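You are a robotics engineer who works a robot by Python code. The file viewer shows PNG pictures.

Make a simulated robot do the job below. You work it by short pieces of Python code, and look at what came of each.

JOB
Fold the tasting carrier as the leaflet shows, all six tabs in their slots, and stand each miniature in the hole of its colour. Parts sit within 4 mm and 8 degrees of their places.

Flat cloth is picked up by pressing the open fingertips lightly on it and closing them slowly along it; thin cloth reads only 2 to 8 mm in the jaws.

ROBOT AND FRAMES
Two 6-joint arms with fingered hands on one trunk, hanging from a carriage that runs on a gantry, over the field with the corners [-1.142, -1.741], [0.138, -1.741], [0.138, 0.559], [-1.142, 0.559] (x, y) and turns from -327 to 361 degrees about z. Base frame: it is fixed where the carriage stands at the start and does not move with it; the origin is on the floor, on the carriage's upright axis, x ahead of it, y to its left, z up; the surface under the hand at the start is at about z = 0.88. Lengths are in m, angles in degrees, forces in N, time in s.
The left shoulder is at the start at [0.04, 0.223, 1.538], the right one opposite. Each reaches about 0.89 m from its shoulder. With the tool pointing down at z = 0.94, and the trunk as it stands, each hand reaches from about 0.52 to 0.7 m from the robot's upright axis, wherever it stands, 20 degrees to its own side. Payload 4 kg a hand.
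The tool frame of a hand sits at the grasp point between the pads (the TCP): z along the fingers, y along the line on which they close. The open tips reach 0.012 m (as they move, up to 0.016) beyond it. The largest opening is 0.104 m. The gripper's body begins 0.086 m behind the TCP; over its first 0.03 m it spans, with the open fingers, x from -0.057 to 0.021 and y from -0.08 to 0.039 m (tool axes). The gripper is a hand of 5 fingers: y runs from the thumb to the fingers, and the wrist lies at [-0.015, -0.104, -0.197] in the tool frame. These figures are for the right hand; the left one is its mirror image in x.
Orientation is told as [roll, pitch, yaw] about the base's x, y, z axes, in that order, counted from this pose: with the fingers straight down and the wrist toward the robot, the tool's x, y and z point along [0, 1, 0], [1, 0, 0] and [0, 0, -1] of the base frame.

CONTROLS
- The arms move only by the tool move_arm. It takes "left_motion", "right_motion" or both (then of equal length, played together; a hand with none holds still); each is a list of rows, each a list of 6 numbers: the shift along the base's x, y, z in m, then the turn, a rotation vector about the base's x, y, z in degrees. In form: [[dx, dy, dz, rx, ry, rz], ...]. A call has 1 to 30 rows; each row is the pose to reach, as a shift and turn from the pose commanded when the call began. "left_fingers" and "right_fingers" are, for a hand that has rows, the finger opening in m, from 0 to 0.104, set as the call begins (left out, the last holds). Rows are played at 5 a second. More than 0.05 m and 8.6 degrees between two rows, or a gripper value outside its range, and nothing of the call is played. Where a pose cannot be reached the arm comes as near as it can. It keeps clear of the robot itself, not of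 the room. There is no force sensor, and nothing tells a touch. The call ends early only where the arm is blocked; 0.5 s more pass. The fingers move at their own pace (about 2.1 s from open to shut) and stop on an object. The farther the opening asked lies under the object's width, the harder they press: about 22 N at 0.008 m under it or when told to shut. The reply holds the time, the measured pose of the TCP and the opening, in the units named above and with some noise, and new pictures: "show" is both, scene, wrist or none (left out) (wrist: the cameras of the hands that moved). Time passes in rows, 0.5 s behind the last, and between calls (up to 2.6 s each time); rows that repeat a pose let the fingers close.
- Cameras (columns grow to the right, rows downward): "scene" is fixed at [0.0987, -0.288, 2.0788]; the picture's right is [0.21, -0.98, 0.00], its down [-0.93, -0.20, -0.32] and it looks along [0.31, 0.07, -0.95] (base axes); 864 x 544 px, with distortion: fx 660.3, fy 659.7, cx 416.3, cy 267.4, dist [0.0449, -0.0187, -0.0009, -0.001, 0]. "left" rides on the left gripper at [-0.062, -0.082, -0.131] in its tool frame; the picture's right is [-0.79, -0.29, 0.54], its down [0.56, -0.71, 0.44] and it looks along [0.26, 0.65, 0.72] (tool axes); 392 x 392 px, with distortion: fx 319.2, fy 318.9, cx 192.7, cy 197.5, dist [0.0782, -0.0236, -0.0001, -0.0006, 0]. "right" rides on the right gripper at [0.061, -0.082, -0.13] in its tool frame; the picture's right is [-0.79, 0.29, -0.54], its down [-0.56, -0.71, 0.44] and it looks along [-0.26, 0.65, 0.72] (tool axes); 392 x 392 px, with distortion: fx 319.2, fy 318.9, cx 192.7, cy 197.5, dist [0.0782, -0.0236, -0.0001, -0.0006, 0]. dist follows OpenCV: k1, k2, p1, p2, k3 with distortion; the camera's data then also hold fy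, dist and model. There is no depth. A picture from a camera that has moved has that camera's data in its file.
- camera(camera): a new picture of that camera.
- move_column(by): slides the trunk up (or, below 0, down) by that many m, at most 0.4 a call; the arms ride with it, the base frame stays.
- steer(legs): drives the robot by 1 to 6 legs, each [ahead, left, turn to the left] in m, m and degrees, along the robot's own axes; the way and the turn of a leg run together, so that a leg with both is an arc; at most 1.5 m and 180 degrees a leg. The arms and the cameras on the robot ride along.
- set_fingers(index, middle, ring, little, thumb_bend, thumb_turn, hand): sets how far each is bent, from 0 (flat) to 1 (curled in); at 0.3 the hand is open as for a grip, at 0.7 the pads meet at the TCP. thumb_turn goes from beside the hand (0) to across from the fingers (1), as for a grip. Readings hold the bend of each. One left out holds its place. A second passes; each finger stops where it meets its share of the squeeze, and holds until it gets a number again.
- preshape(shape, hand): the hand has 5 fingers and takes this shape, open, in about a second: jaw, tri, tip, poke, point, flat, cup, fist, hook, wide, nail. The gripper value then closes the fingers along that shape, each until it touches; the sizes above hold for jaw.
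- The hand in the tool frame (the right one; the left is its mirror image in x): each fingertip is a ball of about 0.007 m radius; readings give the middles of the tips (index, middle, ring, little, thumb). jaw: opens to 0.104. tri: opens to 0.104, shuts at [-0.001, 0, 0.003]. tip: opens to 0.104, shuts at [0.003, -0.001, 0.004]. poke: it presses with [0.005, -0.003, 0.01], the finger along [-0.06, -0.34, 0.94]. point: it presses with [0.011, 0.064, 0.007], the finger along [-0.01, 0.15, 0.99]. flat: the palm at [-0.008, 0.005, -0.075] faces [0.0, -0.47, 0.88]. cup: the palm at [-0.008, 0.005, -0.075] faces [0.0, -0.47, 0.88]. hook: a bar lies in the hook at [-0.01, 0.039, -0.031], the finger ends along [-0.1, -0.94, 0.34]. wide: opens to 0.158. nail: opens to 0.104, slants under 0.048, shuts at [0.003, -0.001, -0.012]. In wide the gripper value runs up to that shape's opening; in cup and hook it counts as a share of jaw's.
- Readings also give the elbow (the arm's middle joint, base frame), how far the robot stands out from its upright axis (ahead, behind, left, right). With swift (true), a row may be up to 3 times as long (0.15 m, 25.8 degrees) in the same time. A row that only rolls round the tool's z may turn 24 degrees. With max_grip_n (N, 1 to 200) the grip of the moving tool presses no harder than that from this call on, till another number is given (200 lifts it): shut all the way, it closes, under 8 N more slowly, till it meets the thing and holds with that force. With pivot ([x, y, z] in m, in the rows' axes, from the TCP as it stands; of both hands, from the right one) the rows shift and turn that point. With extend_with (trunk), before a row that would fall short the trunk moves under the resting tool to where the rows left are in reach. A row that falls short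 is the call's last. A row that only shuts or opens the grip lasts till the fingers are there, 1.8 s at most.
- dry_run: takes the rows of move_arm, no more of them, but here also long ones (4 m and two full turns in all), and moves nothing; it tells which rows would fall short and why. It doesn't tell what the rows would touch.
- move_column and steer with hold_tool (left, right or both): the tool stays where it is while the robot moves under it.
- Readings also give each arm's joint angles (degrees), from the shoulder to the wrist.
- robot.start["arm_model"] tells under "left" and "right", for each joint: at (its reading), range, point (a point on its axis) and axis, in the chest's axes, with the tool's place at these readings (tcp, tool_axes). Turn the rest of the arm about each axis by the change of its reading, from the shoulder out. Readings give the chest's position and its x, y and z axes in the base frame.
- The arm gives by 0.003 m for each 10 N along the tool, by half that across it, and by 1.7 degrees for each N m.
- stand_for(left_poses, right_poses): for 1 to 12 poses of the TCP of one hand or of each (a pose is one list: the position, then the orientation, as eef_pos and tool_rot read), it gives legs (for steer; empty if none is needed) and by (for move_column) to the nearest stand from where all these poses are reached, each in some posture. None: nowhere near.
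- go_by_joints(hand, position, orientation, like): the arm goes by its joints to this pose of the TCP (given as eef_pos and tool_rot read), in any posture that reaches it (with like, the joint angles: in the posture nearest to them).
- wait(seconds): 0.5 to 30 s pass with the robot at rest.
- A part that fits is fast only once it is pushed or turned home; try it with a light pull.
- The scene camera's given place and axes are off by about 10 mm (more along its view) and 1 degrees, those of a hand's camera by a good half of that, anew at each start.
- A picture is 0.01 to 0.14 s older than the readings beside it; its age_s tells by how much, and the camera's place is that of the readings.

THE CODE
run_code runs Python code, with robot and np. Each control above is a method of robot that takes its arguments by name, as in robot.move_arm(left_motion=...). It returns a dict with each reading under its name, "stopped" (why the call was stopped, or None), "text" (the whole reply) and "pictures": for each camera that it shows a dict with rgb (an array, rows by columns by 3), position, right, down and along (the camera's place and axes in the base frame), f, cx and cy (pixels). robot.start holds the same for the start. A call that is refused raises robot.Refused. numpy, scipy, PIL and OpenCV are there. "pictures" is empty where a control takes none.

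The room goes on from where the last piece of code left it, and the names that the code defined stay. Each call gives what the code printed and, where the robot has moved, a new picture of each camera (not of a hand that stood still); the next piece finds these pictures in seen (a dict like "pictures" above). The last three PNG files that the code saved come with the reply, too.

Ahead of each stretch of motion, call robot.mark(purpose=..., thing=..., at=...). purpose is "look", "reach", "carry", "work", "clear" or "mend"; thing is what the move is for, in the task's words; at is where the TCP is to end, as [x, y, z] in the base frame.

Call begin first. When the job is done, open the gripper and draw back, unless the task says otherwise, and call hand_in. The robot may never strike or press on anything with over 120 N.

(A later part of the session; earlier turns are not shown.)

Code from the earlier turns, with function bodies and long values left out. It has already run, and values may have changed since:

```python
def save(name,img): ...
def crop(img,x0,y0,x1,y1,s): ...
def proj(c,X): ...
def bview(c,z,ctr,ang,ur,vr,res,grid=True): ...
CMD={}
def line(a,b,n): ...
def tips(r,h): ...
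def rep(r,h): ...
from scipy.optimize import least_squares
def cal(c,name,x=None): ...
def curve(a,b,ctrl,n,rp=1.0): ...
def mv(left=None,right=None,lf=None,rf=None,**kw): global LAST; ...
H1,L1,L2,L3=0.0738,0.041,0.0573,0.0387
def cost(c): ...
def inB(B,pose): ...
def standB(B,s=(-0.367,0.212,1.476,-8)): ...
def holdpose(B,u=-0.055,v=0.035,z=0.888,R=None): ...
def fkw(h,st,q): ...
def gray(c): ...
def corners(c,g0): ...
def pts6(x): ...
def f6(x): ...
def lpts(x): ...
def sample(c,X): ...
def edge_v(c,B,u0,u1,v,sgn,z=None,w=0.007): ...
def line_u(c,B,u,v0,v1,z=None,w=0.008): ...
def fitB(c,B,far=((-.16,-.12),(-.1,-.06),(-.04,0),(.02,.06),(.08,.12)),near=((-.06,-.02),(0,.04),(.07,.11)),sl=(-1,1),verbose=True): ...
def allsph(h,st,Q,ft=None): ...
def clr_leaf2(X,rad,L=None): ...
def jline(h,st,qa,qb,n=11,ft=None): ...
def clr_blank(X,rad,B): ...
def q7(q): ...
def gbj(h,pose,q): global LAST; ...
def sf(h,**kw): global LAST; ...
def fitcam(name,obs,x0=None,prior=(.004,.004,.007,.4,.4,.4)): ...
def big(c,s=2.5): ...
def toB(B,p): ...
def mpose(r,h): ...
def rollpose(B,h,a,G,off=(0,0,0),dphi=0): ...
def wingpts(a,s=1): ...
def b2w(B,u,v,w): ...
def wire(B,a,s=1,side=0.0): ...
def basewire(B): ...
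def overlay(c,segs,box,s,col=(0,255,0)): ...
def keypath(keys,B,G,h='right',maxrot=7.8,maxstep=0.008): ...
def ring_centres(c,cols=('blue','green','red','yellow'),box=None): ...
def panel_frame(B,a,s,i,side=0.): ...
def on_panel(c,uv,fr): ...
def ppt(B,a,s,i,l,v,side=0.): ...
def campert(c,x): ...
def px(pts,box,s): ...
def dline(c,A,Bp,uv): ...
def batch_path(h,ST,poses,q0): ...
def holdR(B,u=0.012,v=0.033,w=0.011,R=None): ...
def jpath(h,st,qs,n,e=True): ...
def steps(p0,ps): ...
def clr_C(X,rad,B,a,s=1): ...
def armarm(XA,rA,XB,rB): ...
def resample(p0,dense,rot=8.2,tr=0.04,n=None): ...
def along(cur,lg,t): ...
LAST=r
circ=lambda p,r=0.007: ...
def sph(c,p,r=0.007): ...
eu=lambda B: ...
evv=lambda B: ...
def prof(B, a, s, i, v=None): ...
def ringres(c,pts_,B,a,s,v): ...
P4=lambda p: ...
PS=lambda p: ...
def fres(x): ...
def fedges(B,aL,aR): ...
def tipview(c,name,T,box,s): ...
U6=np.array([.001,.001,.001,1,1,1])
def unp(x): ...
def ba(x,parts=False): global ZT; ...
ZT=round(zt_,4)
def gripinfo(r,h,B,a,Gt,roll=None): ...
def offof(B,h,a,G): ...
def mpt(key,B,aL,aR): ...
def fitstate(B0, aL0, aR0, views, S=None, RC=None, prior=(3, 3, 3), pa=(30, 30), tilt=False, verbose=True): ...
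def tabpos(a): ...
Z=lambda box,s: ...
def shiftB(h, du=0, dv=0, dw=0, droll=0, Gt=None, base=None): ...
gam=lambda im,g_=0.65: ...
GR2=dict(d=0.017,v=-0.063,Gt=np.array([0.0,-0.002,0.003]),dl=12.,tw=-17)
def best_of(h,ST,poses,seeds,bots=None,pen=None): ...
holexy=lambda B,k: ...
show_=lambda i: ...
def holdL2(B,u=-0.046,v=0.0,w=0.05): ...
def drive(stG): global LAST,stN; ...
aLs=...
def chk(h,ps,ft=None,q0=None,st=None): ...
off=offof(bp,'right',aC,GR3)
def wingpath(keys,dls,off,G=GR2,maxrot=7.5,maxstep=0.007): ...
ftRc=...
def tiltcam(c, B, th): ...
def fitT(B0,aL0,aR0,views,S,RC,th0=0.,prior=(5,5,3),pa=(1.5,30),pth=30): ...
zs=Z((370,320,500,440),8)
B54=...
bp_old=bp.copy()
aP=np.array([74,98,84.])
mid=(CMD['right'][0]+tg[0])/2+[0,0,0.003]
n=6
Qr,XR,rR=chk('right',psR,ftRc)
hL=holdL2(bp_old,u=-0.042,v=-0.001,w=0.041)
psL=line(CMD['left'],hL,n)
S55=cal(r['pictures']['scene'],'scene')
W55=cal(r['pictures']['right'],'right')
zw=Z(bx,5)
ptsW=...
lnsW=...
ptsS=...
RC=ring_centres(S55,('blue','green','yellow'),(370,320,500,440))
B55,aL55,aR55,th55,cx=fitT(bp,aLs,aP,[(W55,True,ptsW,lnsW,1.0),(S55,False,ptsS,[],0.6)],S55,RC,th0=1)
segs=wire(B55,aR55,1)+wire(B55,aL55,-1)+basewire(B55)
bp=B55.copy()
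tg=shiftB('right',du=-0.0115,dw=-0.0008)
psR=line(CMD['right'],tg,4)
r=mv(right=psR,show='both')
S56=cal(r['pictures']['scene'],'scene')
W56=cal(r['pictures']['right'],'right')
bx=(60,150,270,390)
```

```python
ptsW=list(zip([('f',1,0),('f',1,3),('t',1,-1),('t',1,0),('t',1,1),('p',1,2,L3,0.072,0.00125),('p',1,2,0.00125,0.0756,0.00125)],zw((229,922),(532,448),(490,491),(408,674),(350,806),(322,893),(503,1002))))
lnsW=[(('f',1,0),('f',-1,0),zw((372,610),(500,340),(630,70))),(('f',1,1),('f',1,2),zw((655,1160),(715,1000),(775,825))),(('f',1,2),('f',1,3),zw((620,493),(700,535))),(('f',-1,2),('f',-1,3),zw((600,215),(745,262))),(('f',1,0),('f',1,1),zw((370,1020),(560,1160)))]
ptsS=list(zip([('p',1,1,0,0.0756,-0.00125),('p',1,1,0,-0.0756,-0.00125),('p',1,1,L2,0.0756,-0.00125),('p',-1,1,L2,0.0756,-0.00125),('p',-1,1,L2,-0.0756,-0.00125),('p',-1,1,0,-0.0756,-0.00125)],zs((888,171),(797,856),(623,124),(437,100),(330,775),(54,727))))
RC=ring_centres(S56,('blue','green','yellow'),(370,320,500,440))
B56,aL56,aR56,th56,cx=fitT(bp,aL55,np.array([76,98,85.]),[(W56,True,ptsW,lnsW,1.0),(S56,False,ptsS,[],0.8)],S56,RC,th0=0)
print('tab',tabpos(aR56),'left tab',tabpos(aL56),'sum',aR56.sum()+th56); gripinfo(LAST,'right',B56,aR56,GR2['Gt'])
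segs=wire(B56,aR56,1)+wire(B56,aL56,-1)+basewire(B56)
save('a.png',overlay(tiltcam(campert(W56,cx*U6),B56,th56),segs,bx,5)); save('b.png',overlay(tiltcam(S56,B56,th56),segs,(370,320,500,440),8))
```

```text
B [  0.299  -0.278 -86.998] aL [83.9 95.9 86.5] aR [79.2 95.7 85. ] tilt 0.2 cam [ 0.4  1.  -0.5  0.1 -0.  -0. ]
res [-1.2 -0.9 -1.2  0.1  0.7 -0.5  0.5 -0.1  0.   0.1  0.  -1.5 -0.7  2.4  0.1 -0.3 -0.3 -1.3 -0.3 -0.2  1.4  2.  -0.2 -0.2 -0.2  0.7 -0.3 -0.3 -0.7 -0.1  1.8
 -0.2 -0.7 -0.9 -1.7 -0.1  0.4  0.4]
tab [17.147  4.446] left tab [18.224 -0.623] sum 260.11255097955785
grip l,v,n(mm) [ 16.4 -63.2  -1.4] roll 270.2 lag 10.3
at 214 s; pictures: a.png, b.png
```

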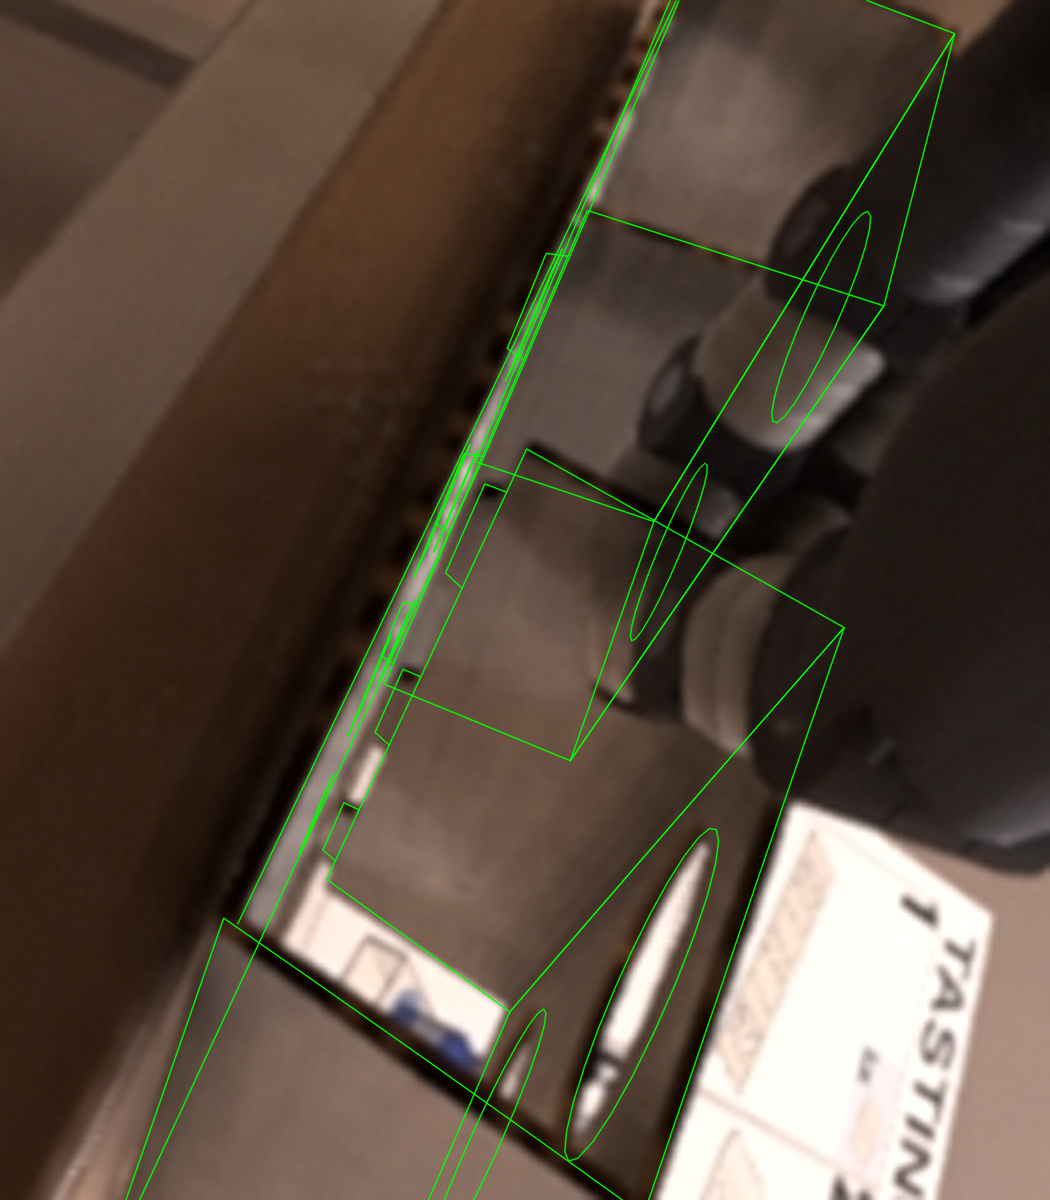

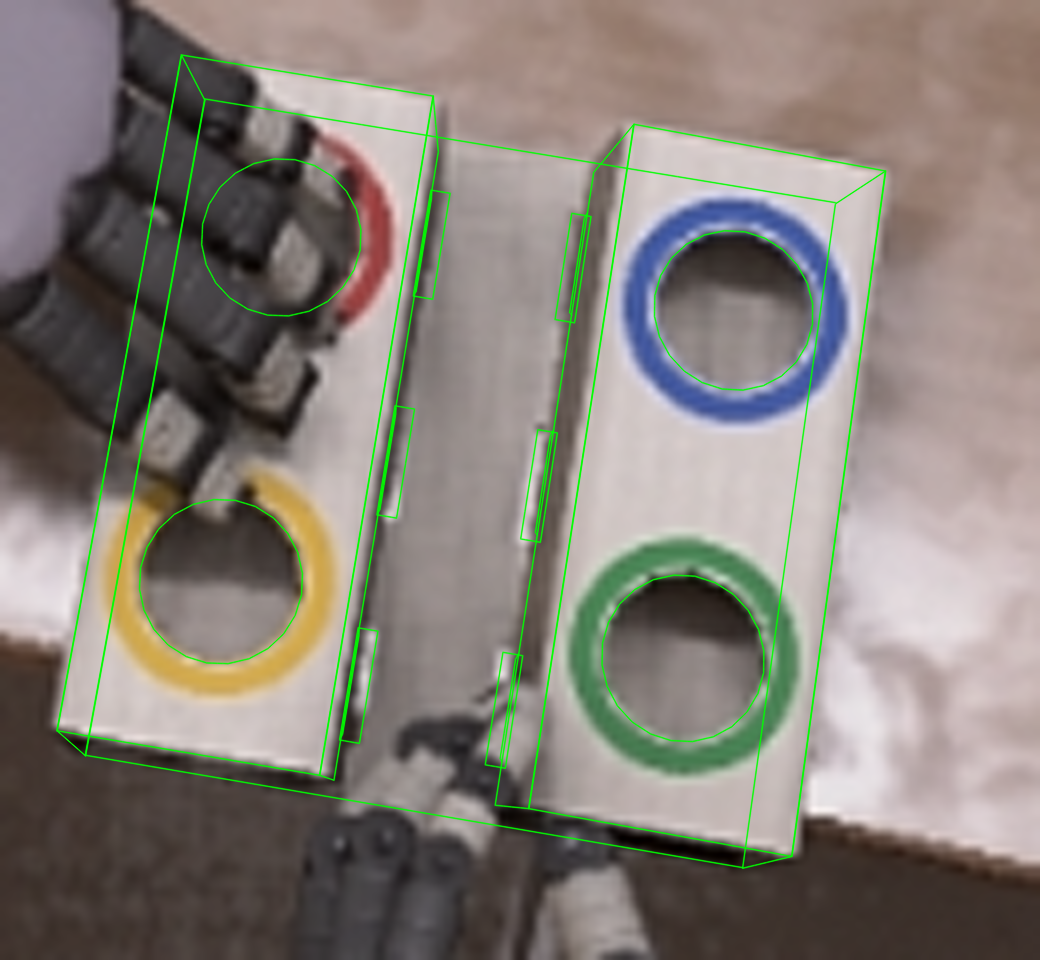

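```python
from scipy.special import erf
from scipy.ndimage import map_coordinates
def uprof(c,B,v0,v1,us,w=0.00125):
    g=((c['rgb'].astype(float)/255)**2.2).mean(2) if LIN else c['rgb'].astype(float).mean(2)/255
    out=[]
    for u in us:
        uv=proj(c,np.array([b2w(B,u,v,w) for v in np.linspace(v0,v1,15)])); out.append(map_coordinates(g,[uv[:,1],uv[:,0]],order=1).mean())
    return np.array(out)
def stepfit(us,p,lv,ed,fix={}):
    names=list(range(len(lv)+len(ed)+1)); x0=np.r_[lv,ed,0.9]; free=[i for i in names if i not in fix]
    def full(y):
        x=x0.copy(); x[free]=y
        for k,v in fix.items(): x[k]=v
        return x
    def m(x):
        l=x[:len(lv)]; e=x[len(lv):-1]; return l[0]+sum((l[i+1]-l[i])*0.5*(1+erf((us*1000-e[i])/x[-1]/2**.5)) for i in range(len(e)))
    s=least_squares(lambda y:m(full(y))-p,x0[free]); return full(s.x),np.abs(s.fun).max()
frames=[cal(robot.camera(camera='scene')['pictures']['scene'],'scene') for _ in range(4)]
S56a=dict(S56); S56a['rgb']=np.mean([f['rgb'] for f in frames+[S56]],0).round().astype(np.uint8)
for LIN in (False,True):
    us=np.arange(0.006,0.0245,0.0003); p=uprof(S55,B55,-0.009,0.006,us); x,e=stepfit(us,p,[p[0],p.max(),p[0]],[14.2,18.6]); print('full slot',x.round(3),e.round(3))
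    us=np.arange(0.006,0.032,0.0003); p=uprof(S56a,B56,-0.009,0.006,us); x2,e=stepfit(us,p,[p[0],x[1],p.min(),p[-1]],[14.2,16,23],{1:x[1],7:x[-1]}); print('now',x2.round(3),e.round(3))
    print(p.round(2))
```

```text
full slot [ 0.644  0.804  0.665 13.546 18.5    0.885] 0.015
now [ 0.585  0.804  0.353  0.76  13.228 15.595 22.867  0.885] 0.037
[0.59 0.59 0.59 0.59 0.59 0.59 0.59 0.59 0.59 0.59 0.58 0.58 0.58 0.58 0.57 0.57 0.57 0.58 0.58 0.59 0.6  0.62 0.64 0.67 0.69 0.72 0.74 0.75 0.74 0.72 0.68
 0.63 0.58 0.52 0.47 0.43 0.39 0.36 0.35 0.34 0.33 0.34 0.34 0.35 0.35 0.35 0.36 0.36 0.36 0.36 0.37 0.38 0.4  0.43 0.47 0.51 0.55 0.6  0.63 0.66 0.69 0.7
 0.72 0.73 0.73 0.73 0.74 0.74 0.74 0.74 0.74 0.75 0.75 0.76 0.76 0.77 0.77 0.77 0.78 0.78 0.79 0.79 0.79 0.8  0.8  0.8  0.8 ]
full slot [ 0.381  0.62   0.409 13.596 18.459  0.908] 0.019
now [ 0.307  0.62   0.105  0.551 13.276 15.457 23.118  0.908] 0.055
[0.32 0.32 0.32 0.32 0.32 0.32 0.32 0.31 0.31 0.31 0.31 0.3  0.3  0.3  0.3  0.29 0.3  0.3  0.31 0.32 0.33 0.35 0.38 0.41 0.45 0.48 0.52 0.53 0.53 0.5  0.45
 0.4  0.33 0.27 0.21 0.17 0.14 0.11 0.1  0.09 0.09 0.09 0.1  0.1  0.1  0.1  0.1  0.11 0.11 0.11 0.11 0.12 0.14 0.17 0.2  0.24 0.29 0.34 0.38 0.41 0.44 0.46
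 0.48 0.5  0.5  0.51 0.51 0.51 0.51 0.52 0.52 0.53 0.53 0.54 0.55 0.56 0.56 0.57 0.58 0.59 0.59 0.6  0.6  0.6  0.61 0.61 0.61]
at 215 s; pictures: none, as the robot has not moved
```

```python
bp=B56.copy(); LIN=False
tg=shiftB('right',du=-0.0019,dw=-0.0018); psR=line(CMD['right'],tg,2)
r=mv(right=psR,show='both'); rep(r,'right')
def sceneavg(n=4):
    fr=[cal(robot.camera(camera='scene')['pictures']['scene'],'scene') for _ in range(n)]
    S=dict(fr[0]); S['rgb']=np.mean([f['rgb'] for f in fr],0).round().astype(np.uint8); return S
def strip(S,B):
    us=np.arange(0.006,0.030,0.0003); p=uprof(S,B,-0.009,0.006,us); x2,e=stepfit(us,p,[p[0],0.804,p.min(),p[-1]],[13.5,15,21],{1:0.804,7:0.885}); print('strip',x2.round(2),'width',(x2[5]-x2[4]).round(2),'wall',(x2[6]-x2[5]).round(2),e.round(3))
S57=sceneavg(); W57=cal(r['pictures']['right'],'right'); strip(S57,bp)
save('b.png',crop(S57['rgb'],370,320,500,440,8))
save('c.png',gam(crop(W57['rgb'],*bx,5)))
```

```text
t 216.0 right [0.2337, -0.298, 0.9094] [-73.3, 0.1, 95.4] err [-2.2  0.9 -1.9 -0.1 -0.3  0.1] open 0.0 q [-28.7, 1.6, 0.0, 80.9, -65.5, 43.8, -31.4] tipz [0.902 0.918 0.934 0.954 0.908]
strip [ 0.57  0.8   0.35  0.76 13.16 14.65 21.37  0.88] width 1.49 wall 6.73 0.043
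at 216 s; pictures: scene, b.png, c.png
```

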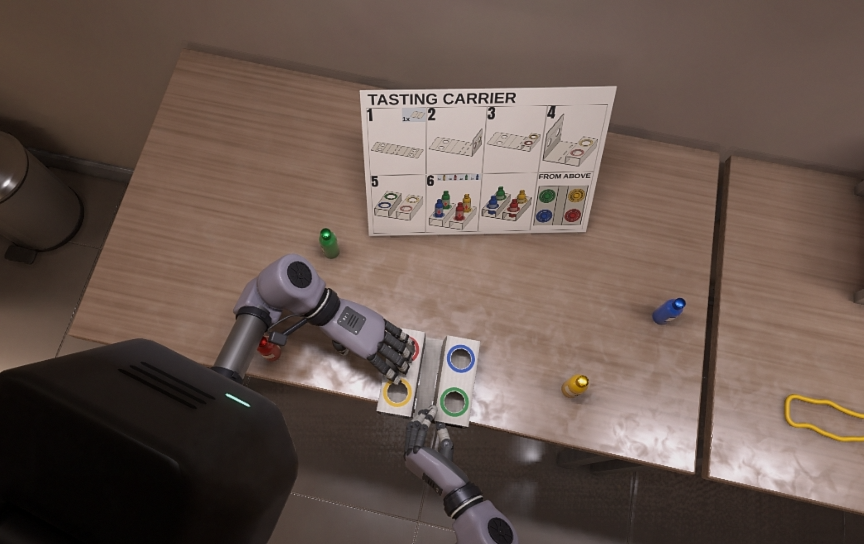

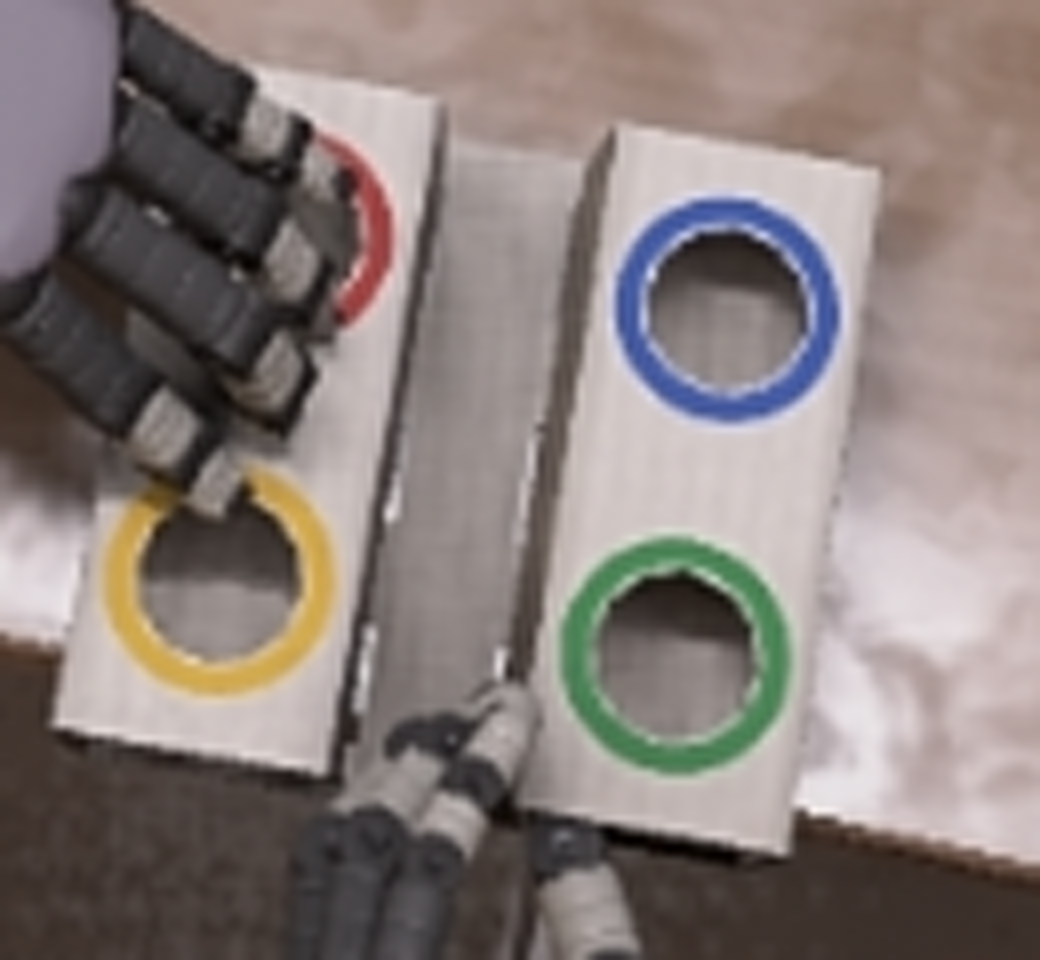

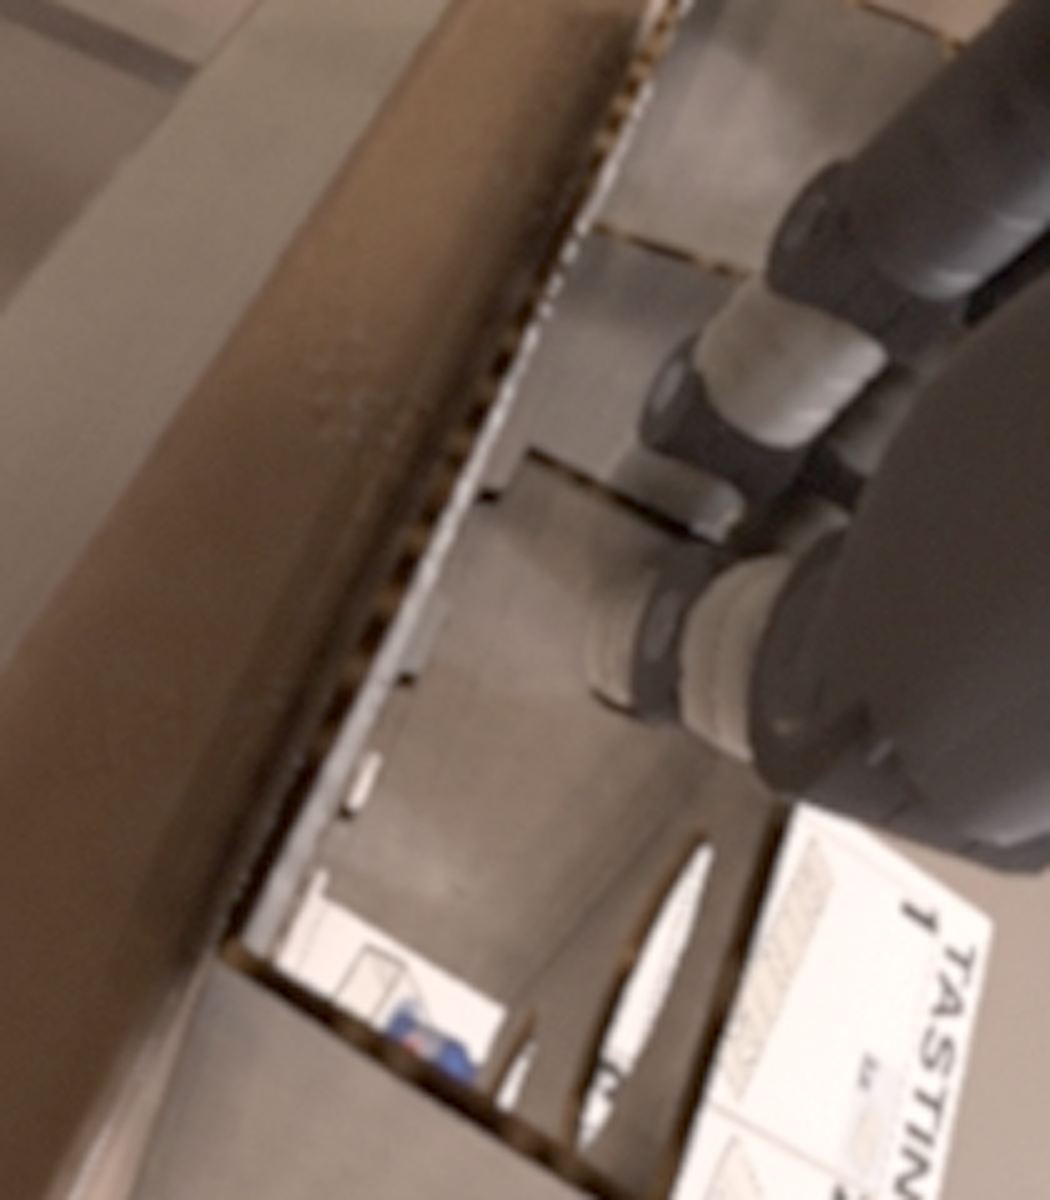

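```python
robot.mark(purpose='work',thing='push the green/blue tabs into their slots',at=[float(x) for x in shiftB('right',du=-0.004,dw=-0.008)[0]])
tg=shiftB('right',du=-0.0006,dw=-0.0028); psR=line(CMD['right'],tg,2)
r=mv(right=psR,show='both'); rep(r,'right')
S58=sceneavg(); W58=cal(r['pictures']['right'],'right'); strip(S58,bp)
save('b.png',crop(S58['rgb'],370,320,500,440,8))
save('c.png',gam(crop(W58['rgb'],*bx,5)))
```

```text
t 216.6 right [0.2335, -0.2983, 0.9072] [-73.3, 0.1, 95.2] err [-2.4 -0.  -1.3 -0.1 -0.3 -0.1] open 0.0 q [-28.4, 1.4, 0.0, 80.2, -65.3, 44.0, -31.9] tipz [0.9   0.916 0.932 0.952 0.906]
strip [ 0.55  0.8   0.35  0.76 13.17 14.05 20.37  0.88] width 0.88 wall 6.32 0.038
at 217 s; pictures: scene, b.png, c.png
```

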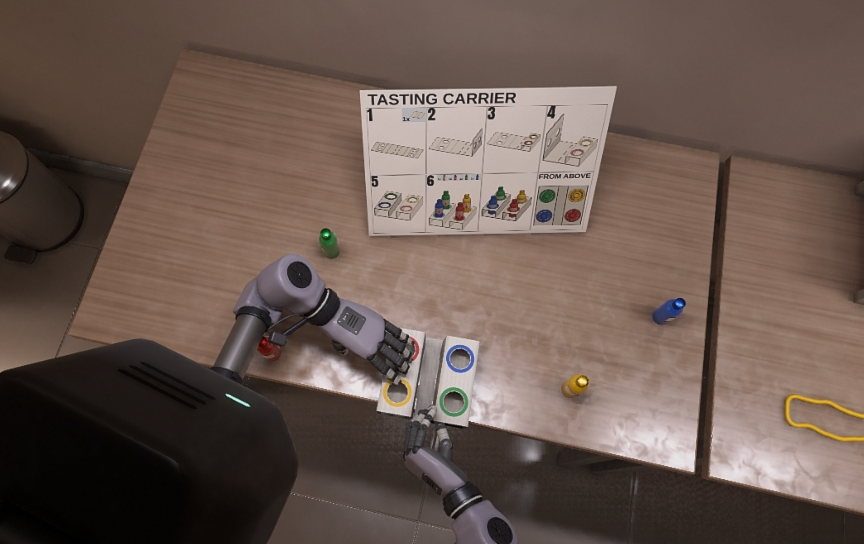

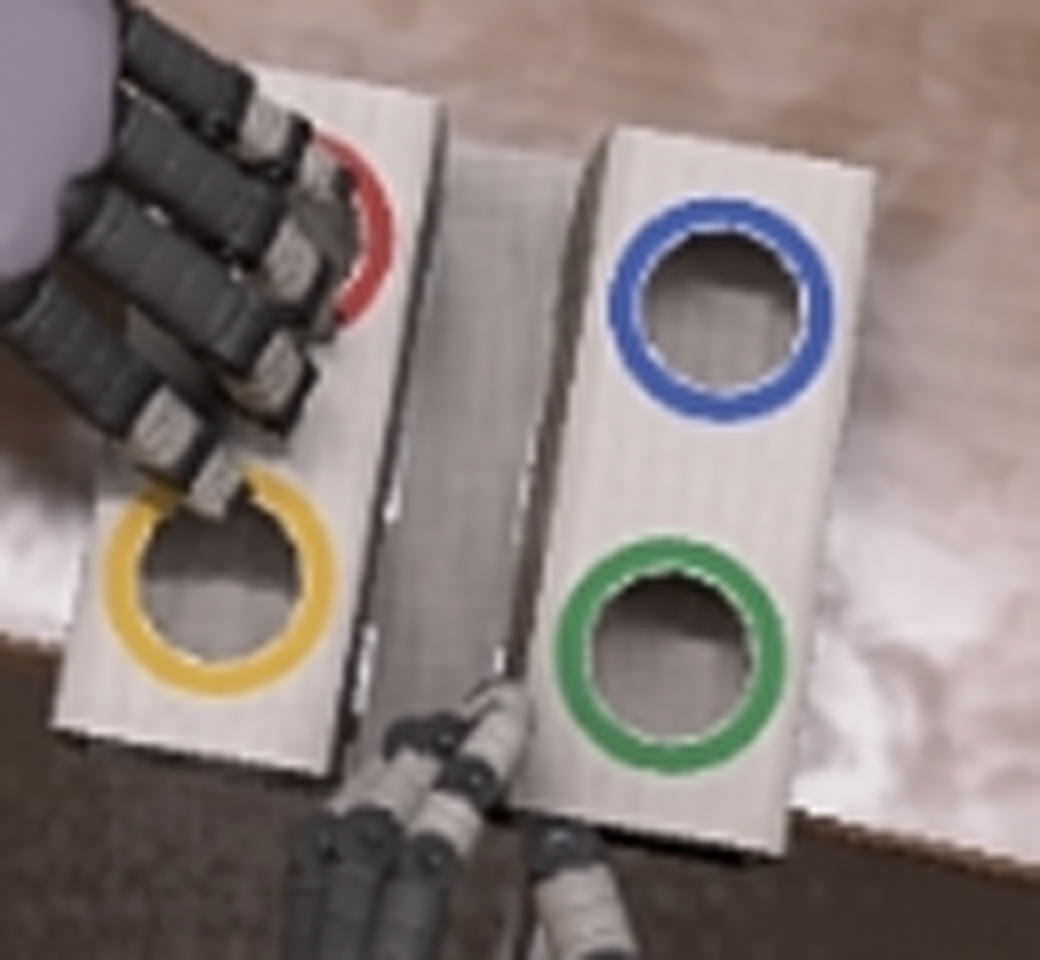

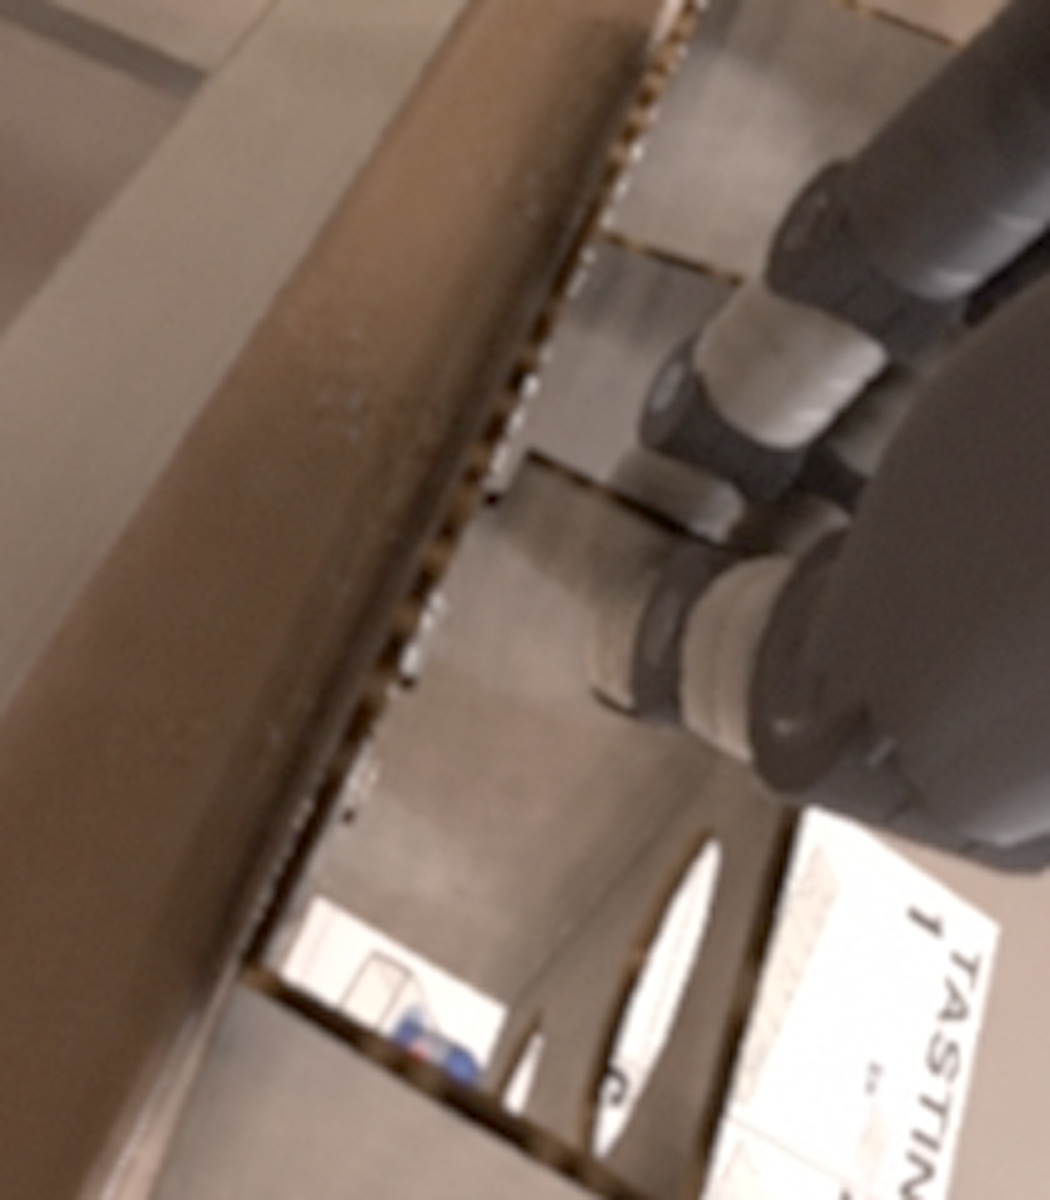

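```python
tg=shiftB('right',du=-0.0028,dw=-0.0005,droll=8,Gt=GR2['Gt']); psR=line(CMD['right'],tg,3)
r=mv(right=psR,show='both'); rep(r,'right'); rep(r,'left')
S59=sceneavg(); W59=cal(r['pictures']['right'],'right'); strip(S59,bp)
save('b.png',crop(S59['rgb'],370,320,500,440,8))
save('c.png',gam(crop(W59['rgb'],*bx,5)))
V59=cal(robot.camera(camera='left')['pictures']['left'],'left'); save('a.png',big(V59))
```

```text
t 217.7 right [0.2335, -0.2962, 0.9055] [-72.9, 7.6, 95.0] err [-2.3 -0.8 -2.2  0.4 -0.2 -0.3] open 0.0 q [-29.8, 0.4, 0.0, 83.5, -72.4, 38.7, -31.6] tipz [0.898 0.914 0.93  0.95  0.905]
t 217.7 left [0.2998, -0.1754, 0.9157] [-5.8, -16.8, -103.4] err [ 3.7  1.3  4.4 -0.8 -0.  -0.3] open 0.0974 q [22.5, -6.7, 0.0, 47.3, -135.8, 91.3, 71.0] tipz [0.93  0.929 0.929 0.944 0.897]
strip [ 0.54  0.8   0.32  0.77 14.53 13.98 18.64  0.88] width -0.55 wall 4.65 0.035
at 218 s; pictures: scene, right, b.png, c.png, a.png
```

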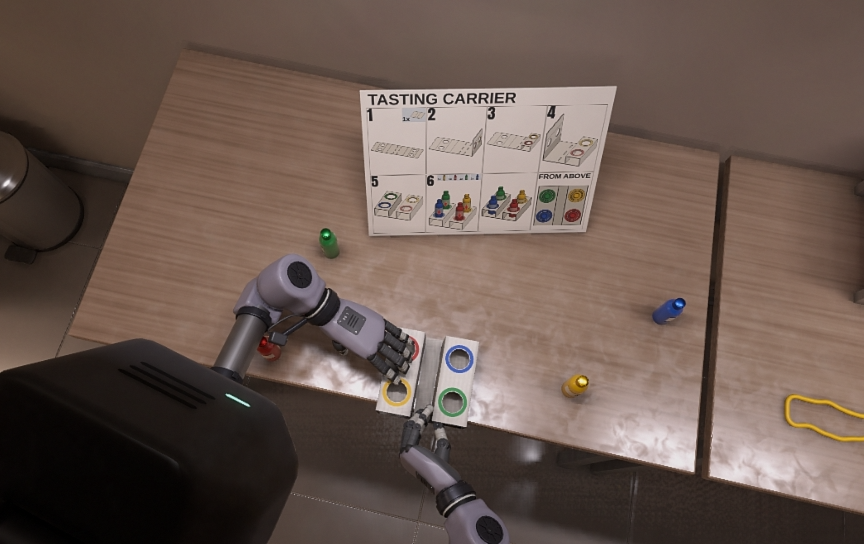

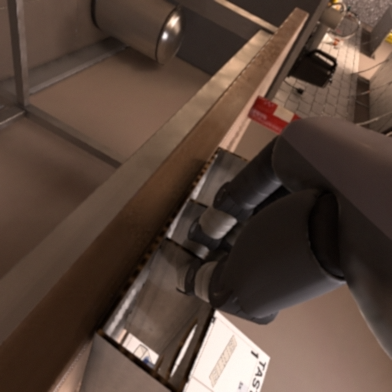

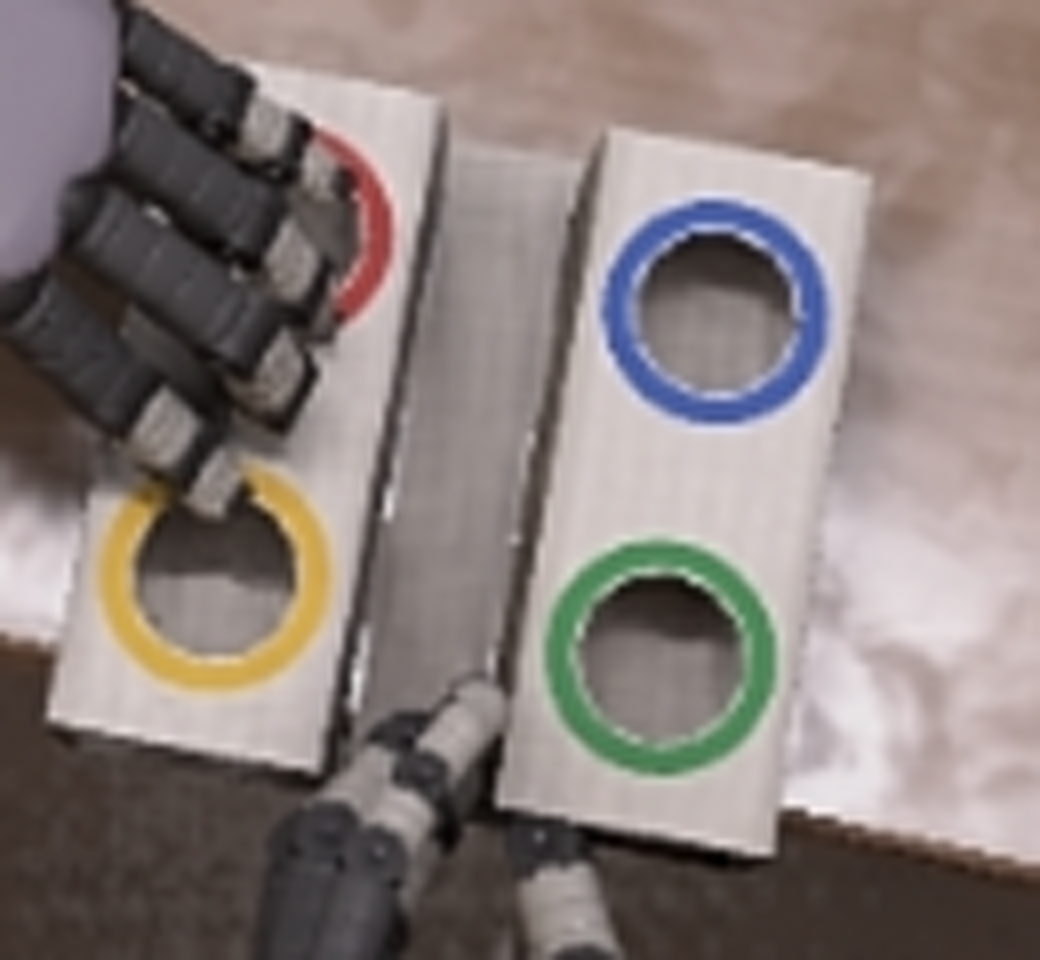

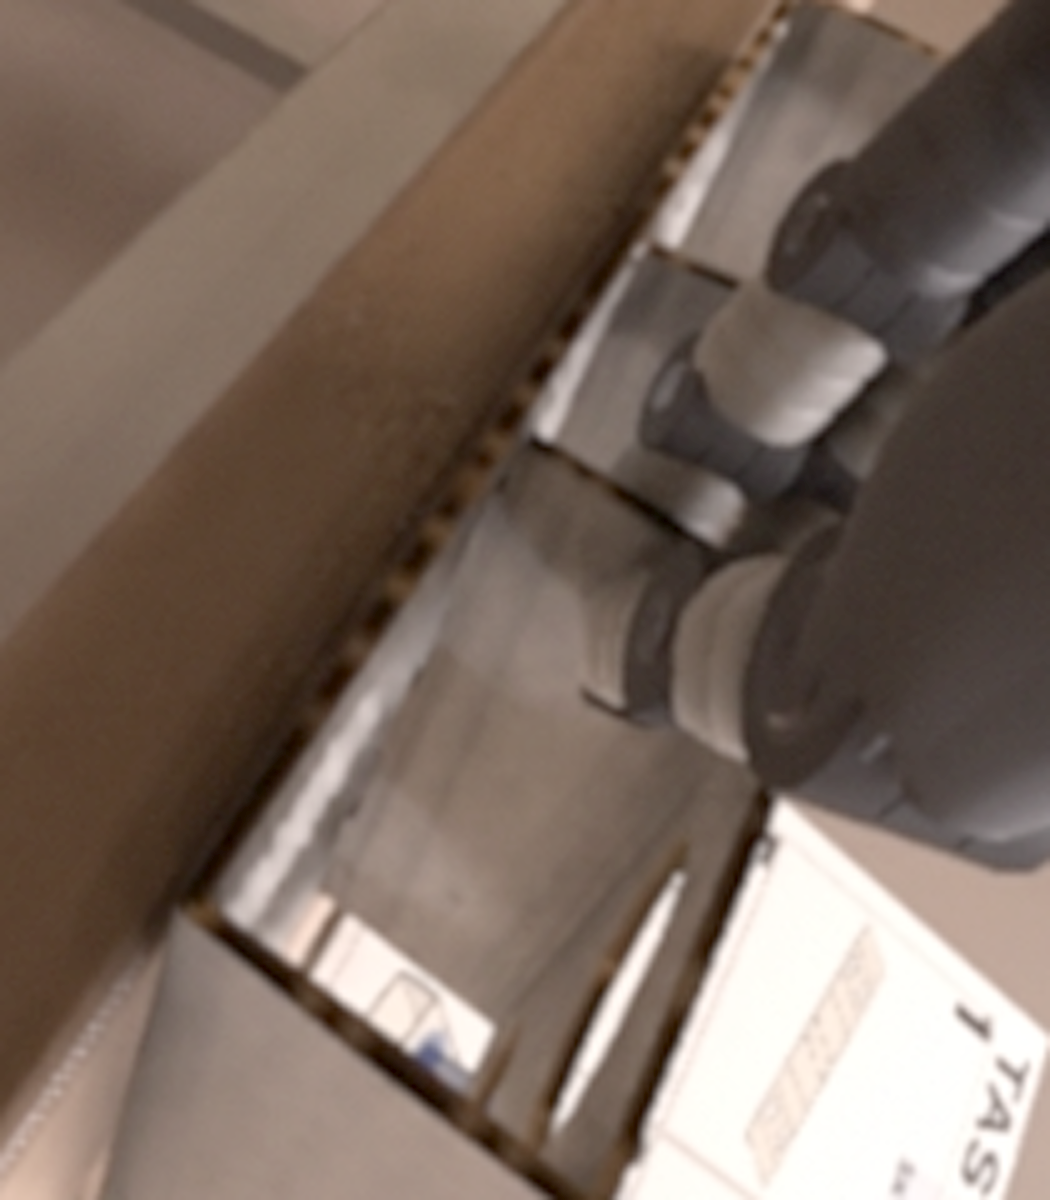

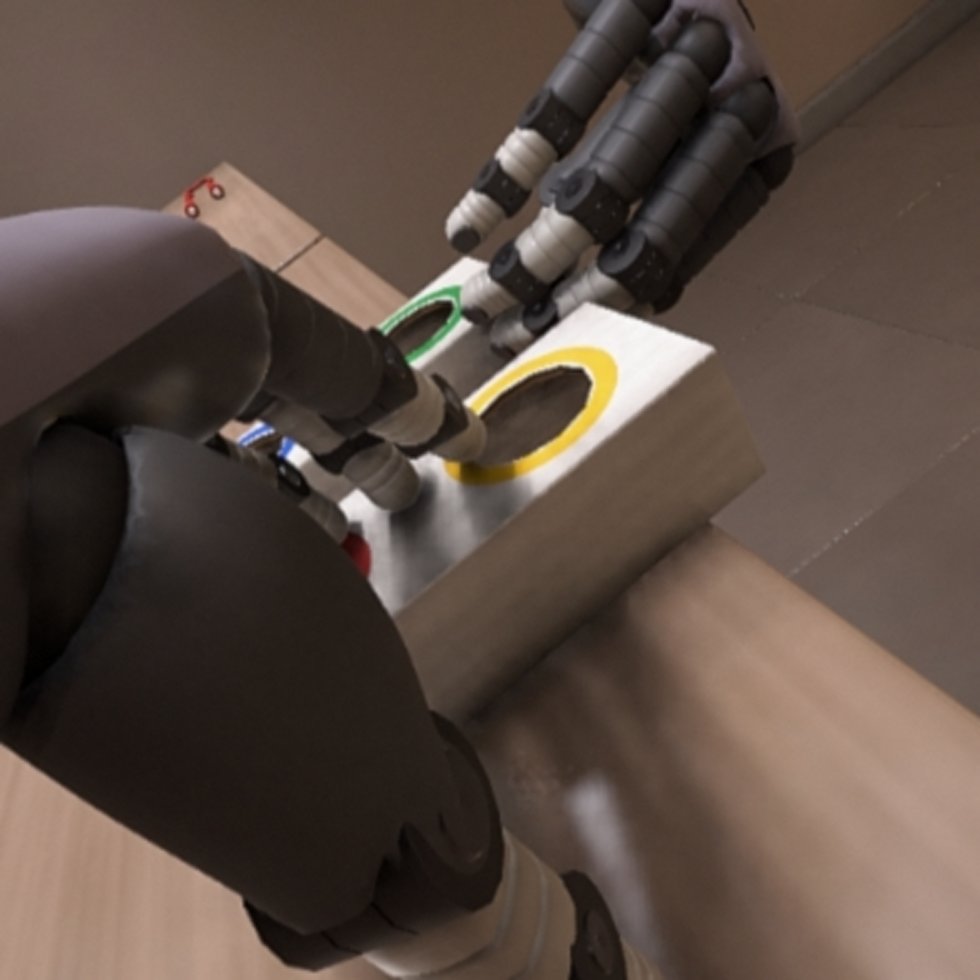

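```python
ptsW=list(zip([('f',1,0),('f',1,3),('p',1,2,L3,0.072,0.00125),('p',1,2,0.00125,0.0756,0.00125),('f',-1,3),('f',-1,0)],zw((192,910),(535,440),(338,908),(494,1025),(652,250),(790,3))))
lnsW=[(('f',1,0),('f',-1,0),zw((340,680),(485,460),(685,150))),(('f',1,1),('f',1,2),zw((625,1140),(690,980),(758,815))),(('f',1,2),('f',1,3),zw((620,493),(700,545))),(('f',-1,2),('f',-1,3),zw((680,262),(730,284))),(('f',1,0),('f',1,1),zw((310,1000),(500,1143)))]
ptsS=list(zip([('p',1,1,0,0.0756,-0.00125),('p',1,1,0,-0.0756,-0.00125),('p',1,1,L2,0.0756,-0.00125),('p',1,1,L2,-0.0756,-0.00125),('p',-1,1,L2,0.0756,-0.00125),('p',-1,1,L2,-0.0756,-0.00125),('p',-1,1,0,-0.0756,-0.00125)],zs((872,175),(773,856),(610,127),(497,803),(438,100),(320,772),(47,720))))
RC=ring_centres(S59,('blue','green','yellow'),(370,320,500,440))
B59,aL59,aR59,th59,cx=fitT(bp,aL55,np.array([85,95,86.]),[(W59,True,ptsW,lnsW,1.0),(S59,False,ptsS,[],0.8)],S59,RC,th0=0,pa=(3,30))
print('tab',tabpos(aR59),'left tab',tabpos(aL59),'sum',aR59.sum()+th59); gripinfo(LAST,'right',B59,aR59,GR2['Gt'])
segs=wire(B59,aR59,1)+wire(B59,aL59,-1)+basewire(B59)
save('a.png',overlay(tiltcam(campert(W59,cx*U6),B59,th59),segs,bx,5)); save('b.png',overlay(tiltcam(S59,B59,th59),segs,(370,320,500,440),8))
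im=bview(S59,ZT+0.00125,B59[:2],B59[2],(-0.085,0.085),(-0.09,0.09),0.0002); save('c.png',im)
```

```text
B [  0.299  -0.279 -87.757] aL [82.6 97.  87.4] aR [85.5 94.1 81.6] tilt -0.0 cam [ 0.3 -0.2 -2.3  0.   0.  -0.1]
res [-1.2 -0.5  0.3 -0.4 -1.7 -5.3 -0.4  1.3 -0.1 -0.   0.2 -0.7  0.4  0.1 -0.9 -0.6 -0.7 -0.6  0.4  0.9  0.   0.   0.1  0.4 -0.2 -0.6 -1.  -0.   1.1 -0.2  0.8
  0.5 -0.6 -1.1 -1.3 -0.1  0.4  0.5]
tab [13.289  0.225] left tab [19.561 -0.411] sum 261.0913908297077
grip l,v,n(mm) [ 18.3 -62.8  -0.2] roll 277.6 lag 16.5
at 218 s; pictures: a.png, b.png, c.png
```

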